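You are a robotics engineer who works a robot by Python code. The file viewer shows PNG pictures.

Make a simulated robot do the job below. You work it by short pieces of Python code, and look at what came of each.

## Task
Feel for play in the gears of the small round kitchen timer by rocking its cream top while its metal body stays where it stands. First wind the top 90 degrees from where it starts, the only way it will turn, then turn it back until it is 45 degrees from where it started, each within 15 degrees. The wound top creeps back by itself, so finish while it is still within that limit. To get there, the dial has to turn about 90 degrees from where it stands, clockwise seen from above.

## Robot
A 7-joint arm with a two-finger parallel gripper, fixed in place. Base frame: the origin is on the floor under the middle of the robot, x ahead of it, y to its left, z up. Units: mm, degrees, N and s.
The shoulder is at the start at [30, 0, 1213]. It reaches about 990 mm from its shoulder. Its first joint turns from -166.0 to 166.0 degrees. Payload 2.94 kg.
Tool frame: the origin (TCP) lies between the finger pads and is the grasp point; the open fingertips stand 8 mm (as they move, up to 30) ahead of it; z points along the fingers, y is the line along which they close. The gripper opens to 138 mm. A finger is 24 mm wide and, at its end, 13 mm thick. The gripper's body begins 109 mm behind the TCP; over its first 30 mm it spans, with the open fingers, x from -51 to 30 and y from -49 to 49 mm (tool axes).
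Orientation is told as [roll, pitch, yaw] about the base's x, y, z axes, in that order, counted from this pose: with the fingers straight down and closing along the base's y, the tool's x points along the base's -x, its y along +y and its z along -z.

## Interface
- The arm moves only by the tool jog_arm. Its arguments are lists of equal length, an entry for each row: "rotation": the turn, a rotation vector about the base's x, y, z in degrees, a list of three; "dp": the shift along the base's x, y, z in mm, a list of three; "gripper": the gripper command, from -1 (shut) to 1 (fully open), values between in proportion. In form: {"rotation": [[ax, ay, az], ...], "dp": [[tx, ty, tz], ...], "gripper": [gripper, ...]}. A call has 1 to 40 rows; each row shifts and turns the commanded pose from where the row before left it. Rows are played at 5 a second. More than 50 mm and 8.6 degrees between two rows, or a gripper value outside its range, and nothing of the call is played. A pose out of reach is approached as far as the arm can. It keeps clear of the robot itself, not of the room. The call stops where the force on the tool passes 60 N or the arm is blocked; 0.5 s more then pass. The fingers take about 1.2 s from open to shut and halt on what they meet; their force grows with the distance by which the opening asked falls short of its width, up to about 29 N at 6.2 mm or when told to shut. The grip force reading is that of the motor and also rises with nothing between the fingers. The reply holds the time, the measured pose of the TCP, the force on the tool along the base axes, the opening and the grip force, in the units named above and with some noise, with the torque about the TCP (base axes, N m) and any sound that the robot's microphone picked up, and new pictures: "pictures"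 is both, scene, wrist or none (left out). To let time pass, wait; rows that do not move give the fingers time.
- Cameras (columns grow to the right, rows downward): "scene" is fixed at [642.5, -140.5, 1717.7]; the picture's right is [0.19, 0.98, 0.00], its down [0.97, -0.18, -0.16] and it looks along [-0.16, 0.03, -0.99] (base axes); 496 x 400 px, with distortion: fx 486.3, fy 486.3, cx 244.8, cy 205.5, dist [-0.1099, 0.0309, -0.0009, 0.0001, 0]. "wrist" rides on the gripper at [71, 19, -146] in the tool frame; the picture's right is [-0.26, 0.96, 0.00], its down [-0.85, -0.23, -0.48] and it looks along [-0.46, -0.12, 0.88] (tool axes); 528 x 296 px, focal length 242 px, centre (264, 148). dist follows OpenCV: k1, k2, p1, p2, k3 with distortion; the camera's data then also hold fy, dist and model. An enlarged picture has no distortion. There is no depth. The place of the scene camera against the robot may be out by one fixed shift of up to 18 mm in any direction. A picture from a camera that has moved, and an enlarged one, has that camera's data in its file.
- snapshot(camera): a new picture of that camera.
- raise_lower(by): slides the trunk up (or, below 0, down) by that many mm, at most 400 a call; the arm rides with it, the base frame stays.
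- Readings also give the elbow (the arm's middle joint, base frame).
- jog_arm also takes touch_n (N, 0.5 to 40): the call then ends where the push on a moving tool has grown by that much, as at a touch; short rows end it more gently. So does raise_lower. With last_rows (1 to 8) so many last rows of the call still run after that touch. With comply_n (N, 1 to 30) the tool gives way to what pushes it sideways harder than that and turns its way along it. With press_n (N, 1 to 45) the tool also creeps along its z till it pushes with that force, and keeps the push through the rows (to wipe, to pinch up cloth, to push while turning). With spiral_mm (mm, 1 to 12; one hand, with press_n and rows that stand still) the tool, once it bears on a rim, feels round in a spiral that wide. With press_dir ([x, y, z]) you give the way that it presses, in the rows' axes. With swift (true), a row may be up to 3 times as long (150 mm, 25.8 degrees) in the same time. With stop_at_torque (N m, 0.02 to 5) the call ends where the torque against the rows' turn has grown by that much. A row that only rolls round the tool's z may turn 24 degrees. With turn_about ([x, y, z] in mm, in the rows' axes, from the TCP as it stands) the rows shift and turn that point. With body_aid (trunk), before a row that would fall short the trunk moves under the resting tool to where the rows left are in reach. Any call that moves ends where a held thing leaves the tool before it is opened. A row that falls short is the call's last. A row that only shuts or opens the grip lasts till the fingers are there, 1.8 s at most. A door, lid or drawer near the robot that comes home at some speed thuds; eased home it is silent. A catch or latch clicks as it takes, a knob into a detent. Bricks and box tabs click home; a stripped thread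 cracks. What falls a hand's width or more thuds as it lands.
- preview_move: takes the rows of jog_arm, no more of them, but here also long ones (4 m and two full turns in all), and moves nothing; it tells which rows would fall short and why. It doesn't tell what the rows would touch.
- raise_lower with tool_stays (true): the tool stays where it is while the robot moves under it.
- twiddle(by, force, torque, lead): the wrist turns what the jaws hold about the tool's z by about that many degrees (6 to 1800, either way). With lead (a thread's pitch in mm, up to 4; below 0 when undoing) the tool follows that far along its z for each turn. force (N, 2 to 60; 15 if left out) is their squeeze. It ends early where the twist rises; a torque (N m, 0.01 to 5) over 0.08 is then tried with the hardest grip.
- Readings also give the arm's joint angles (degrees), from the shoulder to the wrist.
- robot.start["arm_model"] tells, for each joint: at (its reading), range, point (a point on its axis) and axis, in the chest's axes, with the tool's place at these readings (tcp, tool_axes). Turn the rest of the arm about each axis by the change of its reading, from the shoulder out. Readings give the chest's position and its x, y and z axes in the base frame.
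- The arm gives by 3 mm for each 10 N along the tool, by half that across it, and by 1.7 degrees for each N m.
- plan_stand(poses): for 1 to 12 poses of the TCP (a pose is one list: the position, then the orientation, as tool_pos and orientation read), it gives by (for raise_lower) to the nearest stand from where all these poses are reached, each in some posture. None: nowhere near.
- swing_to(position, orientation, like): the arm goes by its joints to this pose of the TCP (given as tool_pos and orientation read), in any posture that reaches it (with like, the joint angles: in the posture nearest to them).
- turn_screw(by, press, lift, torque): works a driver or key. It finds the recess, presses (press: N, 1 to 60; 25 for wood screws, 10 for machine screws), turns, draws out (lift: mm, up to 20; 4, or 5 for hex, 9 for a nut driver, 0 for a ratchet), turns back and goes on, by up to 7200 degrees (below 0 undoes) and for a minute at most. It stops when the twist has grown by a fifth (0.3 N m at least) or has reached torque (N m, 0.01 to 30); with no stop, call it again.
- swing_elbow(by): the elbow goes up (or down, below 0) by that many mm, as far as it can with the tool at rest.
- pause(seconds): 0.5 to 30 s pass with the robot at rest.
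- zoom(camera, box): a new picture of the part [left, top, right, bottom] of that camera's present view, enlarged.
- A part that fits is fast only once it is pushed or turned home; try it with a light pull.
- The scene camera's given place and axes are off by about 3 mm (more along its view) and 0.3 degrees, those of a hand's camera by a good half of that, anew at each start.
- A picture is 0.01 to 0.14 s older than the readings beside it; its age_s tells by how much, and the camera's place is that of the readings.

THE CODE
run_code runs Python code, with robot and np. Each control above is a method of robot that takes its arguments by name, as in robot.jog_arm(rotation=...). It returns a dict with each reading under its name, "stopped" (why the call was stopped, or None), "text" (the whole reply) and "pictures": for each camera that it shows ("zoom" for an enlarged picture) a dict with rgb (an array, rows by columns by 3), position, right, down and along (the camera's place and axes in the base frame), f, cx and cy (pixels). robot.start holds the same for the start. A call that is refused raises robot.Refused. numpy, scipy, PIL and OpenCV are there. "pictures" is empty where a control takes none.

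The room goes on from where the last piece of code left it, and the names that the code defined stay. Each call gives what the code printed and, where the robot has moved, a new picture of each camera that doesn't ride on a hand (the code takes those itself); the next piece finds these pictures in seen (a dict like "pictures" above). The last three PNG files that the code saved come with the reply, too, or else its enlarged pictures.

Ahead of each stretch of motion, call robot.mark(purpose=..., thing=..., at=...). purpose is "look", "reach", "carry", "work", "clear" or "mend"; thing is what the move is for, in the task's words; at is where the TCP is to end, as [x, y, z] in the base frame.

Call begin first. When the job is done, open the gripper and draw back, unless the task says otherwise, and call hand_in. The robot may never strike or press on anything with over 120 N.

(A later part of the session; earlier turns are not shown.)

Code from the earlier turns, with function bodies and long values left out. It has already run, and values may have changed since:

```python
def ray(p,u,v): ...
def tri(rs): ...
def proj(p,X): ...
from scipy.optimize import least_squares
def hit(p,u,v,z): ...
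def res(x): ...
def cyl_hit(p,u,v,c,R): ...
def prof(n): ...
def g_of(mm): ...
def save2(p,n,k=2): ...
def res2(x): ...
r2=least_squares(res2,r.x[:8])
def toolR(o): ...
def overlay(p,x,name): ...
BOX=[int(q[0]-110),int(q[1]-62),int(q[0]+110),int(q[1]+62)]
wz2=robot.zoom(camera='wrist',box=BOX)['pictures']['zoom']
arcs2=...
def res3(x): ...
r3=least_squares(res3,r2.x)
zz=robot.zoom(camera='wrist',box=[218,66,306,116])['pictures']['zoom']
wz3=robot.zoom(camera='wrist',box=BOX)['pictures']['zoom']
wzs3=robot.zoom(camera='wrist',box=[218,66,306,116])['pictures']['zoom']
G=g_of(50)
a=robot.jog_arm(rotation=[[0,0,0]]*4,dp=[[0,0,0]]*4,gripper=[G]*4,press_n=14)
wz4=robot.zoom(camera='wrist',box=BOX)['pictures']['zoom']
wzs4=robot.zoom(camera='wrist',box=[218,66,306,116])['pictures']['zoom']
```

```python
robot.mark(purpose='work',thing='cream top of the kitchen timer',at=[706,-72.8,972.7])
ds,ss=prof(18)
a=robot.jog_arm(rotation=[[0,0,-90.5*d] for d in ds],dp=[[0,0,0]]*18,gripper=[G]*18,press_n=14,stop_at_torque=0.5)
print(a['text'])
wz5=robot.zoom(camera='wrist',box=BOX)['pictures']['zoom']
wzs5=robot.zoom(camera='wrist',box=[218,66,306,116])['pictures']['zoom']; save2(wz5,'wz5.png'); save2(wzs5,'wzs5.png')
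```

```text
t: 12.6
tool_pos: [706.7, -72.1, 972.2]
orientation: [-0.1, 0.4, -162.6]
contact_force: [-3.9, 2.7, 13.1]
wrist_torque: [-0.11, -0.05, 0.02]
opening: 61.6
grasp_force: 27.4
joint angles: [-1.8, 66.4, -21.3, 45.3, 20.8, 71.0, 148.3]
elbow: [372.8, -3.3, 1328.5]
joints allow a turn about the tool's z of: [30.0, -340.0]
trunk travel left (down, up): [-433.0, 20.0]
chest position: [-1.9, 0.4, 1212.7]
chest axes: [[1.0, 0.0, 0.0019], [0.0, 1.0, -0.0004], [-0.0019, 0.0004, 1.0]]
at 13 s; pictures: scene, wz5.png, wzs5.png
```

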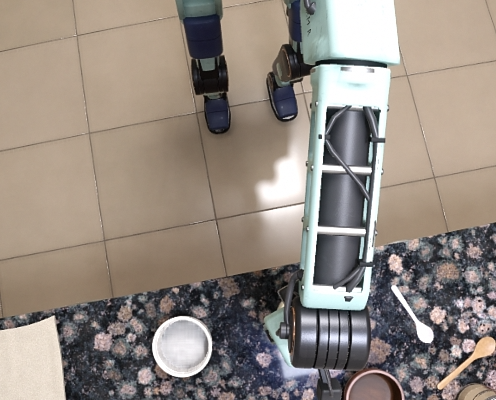

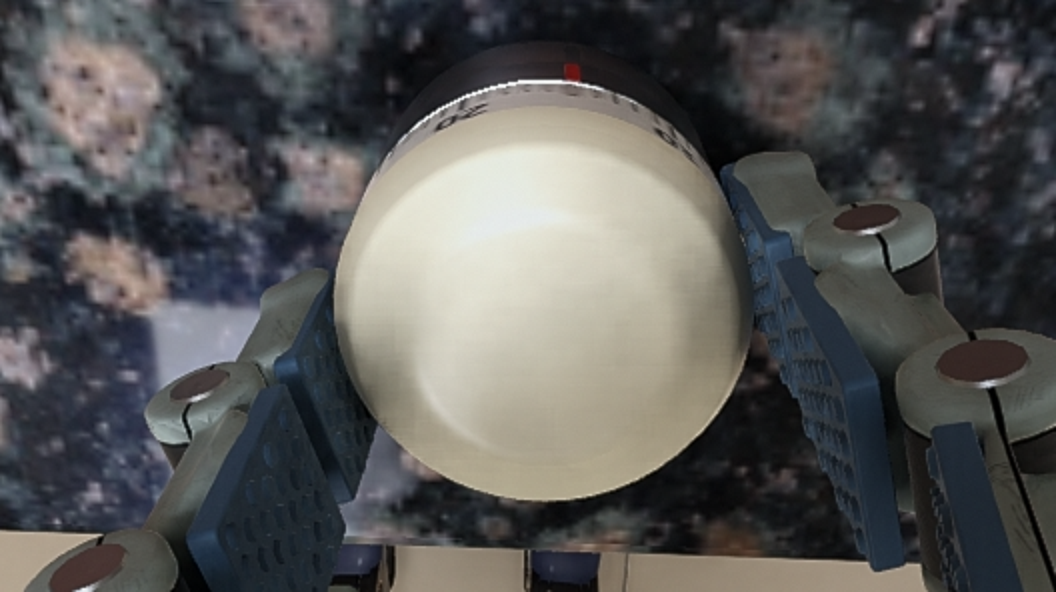

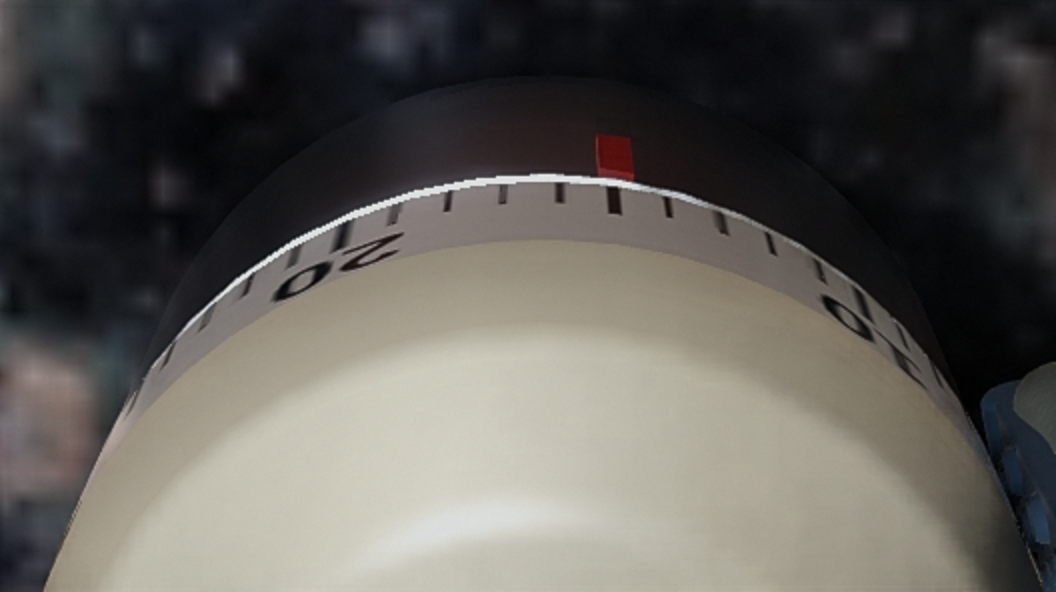

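```python
robot.mark(purpose='work',thing='cream top of the kitchen timer',at=[706.3,-72.5,972.5])
ds,ss=prof(11)
a=robot.jog_arm(rotation=[[0,0,42.5*d] for d in ds],dp=[[0,0,0]]*11,gripper=[G]*11,press_n=14,stop_at_torque=0.5)
print(a['text'])
wz6=robot.zoom(camera='wrist',box=BOX)['pictures']['zoom']
wzs6=robot.zoom(camera='wrist',box=[218,66,306,116])['pictures']['zoom']; save2(wz6,'wz6.png'); save2(wzs6,'wzs6.png')
```

```text
t: 15.1
tool_pos: [705.9, -72.2, 973.7]
orientation: [0.1, 0.3, -120.4]
contact_force: [-0.7, -0.3, 14.0]
wrist_torque: [0.09, 0.23, -0.02]
opening: 61.6
grasp_force: 27.5
joint angles: [0.8, 65.8, -14.4, 45.1, 14.2, 70.2, 108.7]
elbow: [372.0, -13.6, 1333.7]
joints allow a turn about the tool's z of: [70.0, -300.0]
trunk travel left (down, up): [-433.0, 20.0]
chest position: [-1.7, 0.2, 1212.8]
chest axes: [[1.0, 0.0, 0.0017], [0.0, 1.0, -0.0001], [-0.0017, 0.0001, 1.0]]
at 15 s; pictures: scene, wz6.png, wzs6.png
```

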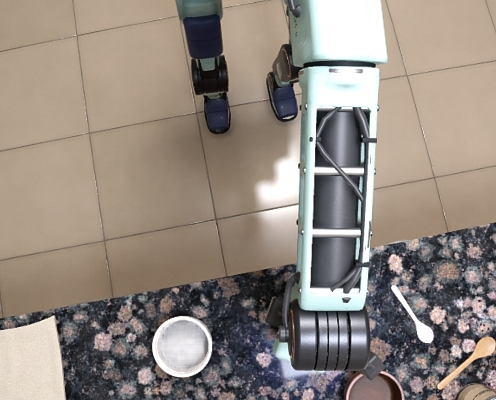

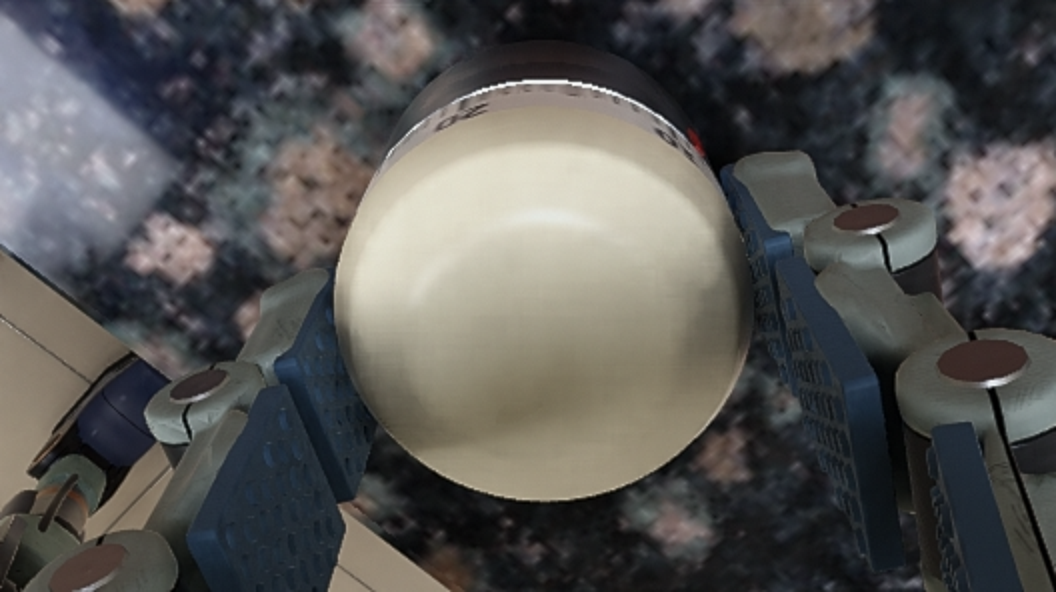

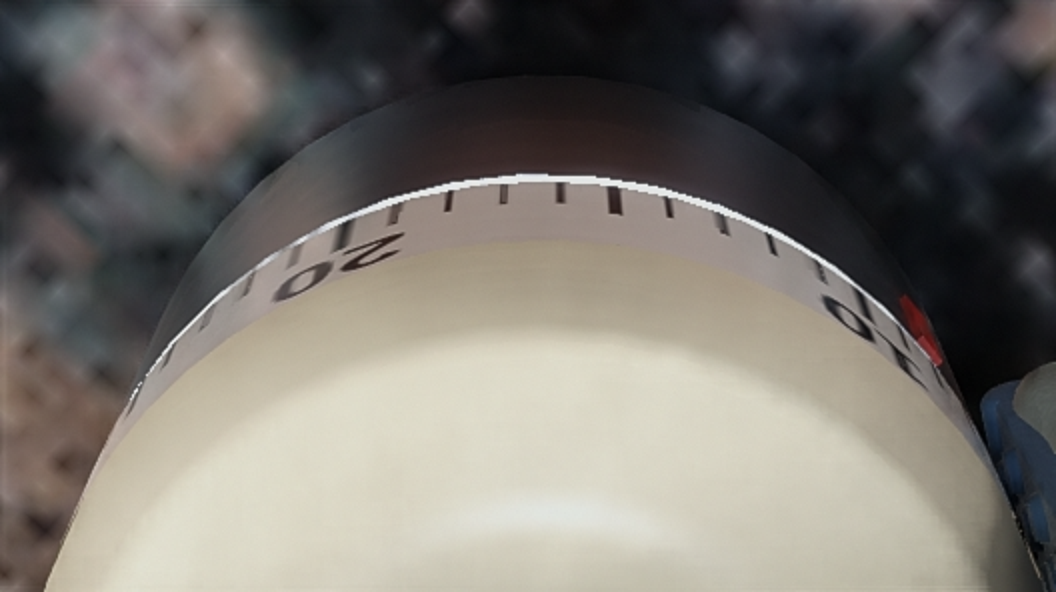

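```python
robot.mark(purpose='clear',thing='cream top of the kitchen timer',at=[706,-72,1062])
dz=[2,2,0,0,4,10,16,19,18,13,7,2]
op=[50,50,68,84,100,116,130,138,138,138,138,138]
a=robot.jog_arm(rotation=[[0,0,0]]*len(dz),dp=[[0,0,d] for d in dz],gripper=[g_of(o) for o in op])
print(a['text'])
q=proj(robot.snapshot(camera='wrist')['pictures']['wrist'],[707,-72,945])[0]
wz7=robot.zoom(camera='wrist',box=[int(q[0]-70),int(q[1]-40),int(q[0]+70),int(q[1]+40)])['pictures']['zoom']
wzs7=robot.zoom(camera='wrist',box=[int(q[0]-25),int(q[1]-38),int(q[0]+45),int(q[1]+2)])['pictures']['zoom']
overlay(wz7,r3.x,'o7.png'); save2(wzs7,'wzs7.png')
```

```text
t: 18.1
tool_pos: [706.2, -72.0, 1058.2]
orientation: [0.0, 0.0, -119.8]
contact_force: [0.8, 0.0, 0.1]
wrist_torque: [-0.02, 0.01, 0.0]
opening: 138.2
grasp_force: 0.1
joint angles: [1.0, 61.1, -15.1, 40.0, 13.4, 80.0, 109.1]
elbow: [361.1, -14.4, 1359.5]
joints allow a turn about the tool's z of: [70.0, -300.0]
trunk travel left (down, up): [-433.0, 20.0]
chest position: [-0.5, 0.2, 1211.8]
chest axes: [[1.0, 0.0, 0.0], [0.0, 1.0, -0.0001], [0.0, 0.0001, 1.0]]
at 18 s; pictures: scene, o7.png, wzs7.png
```

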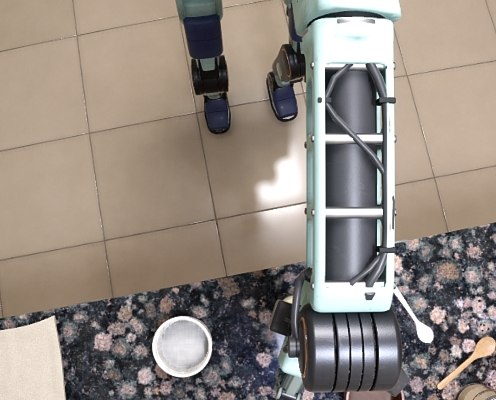

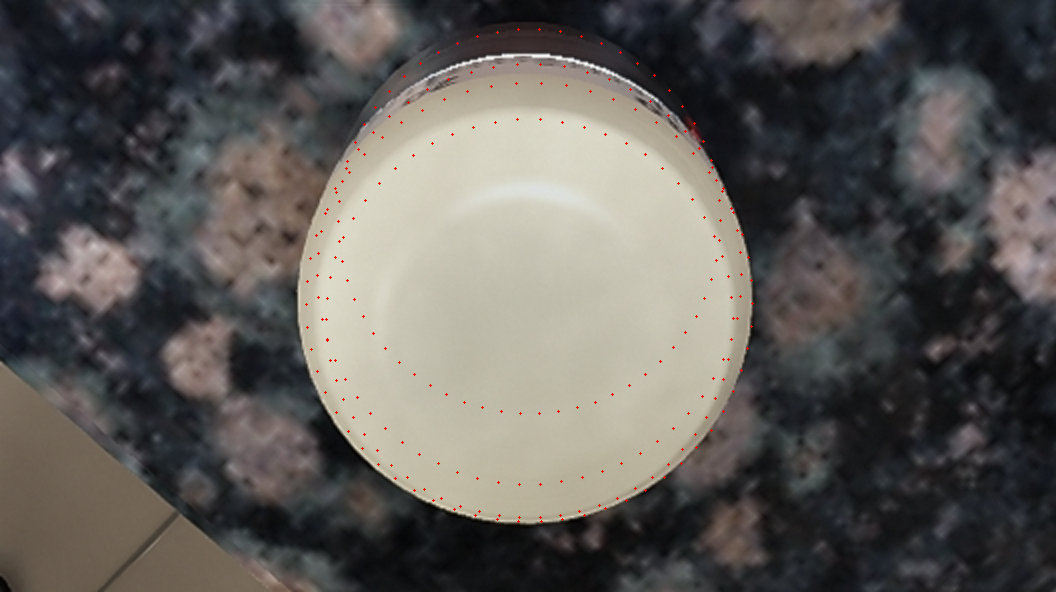

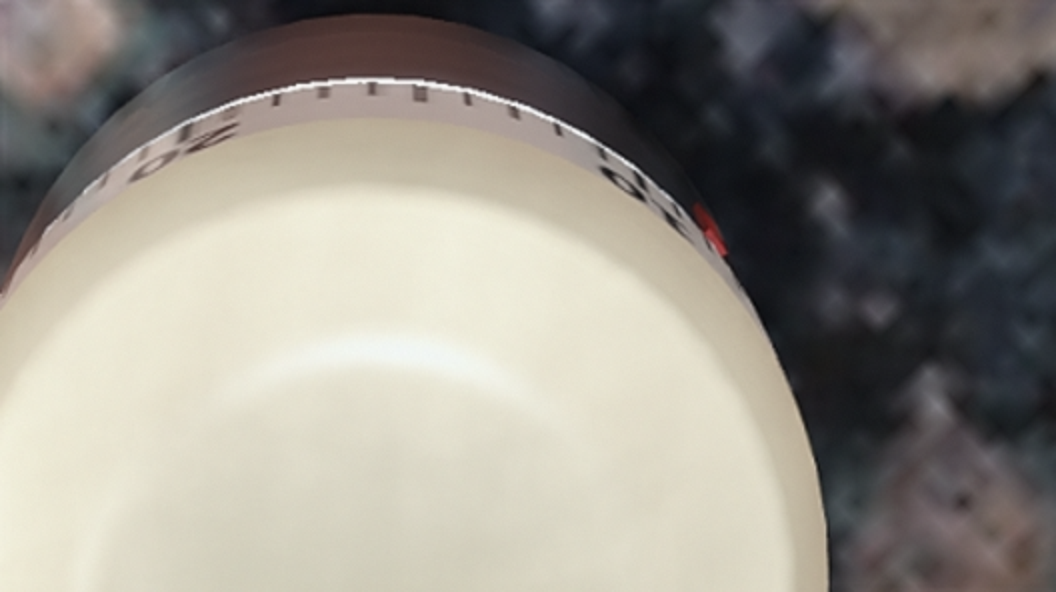

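Request:
hand_in()

```text
Handed in.
```

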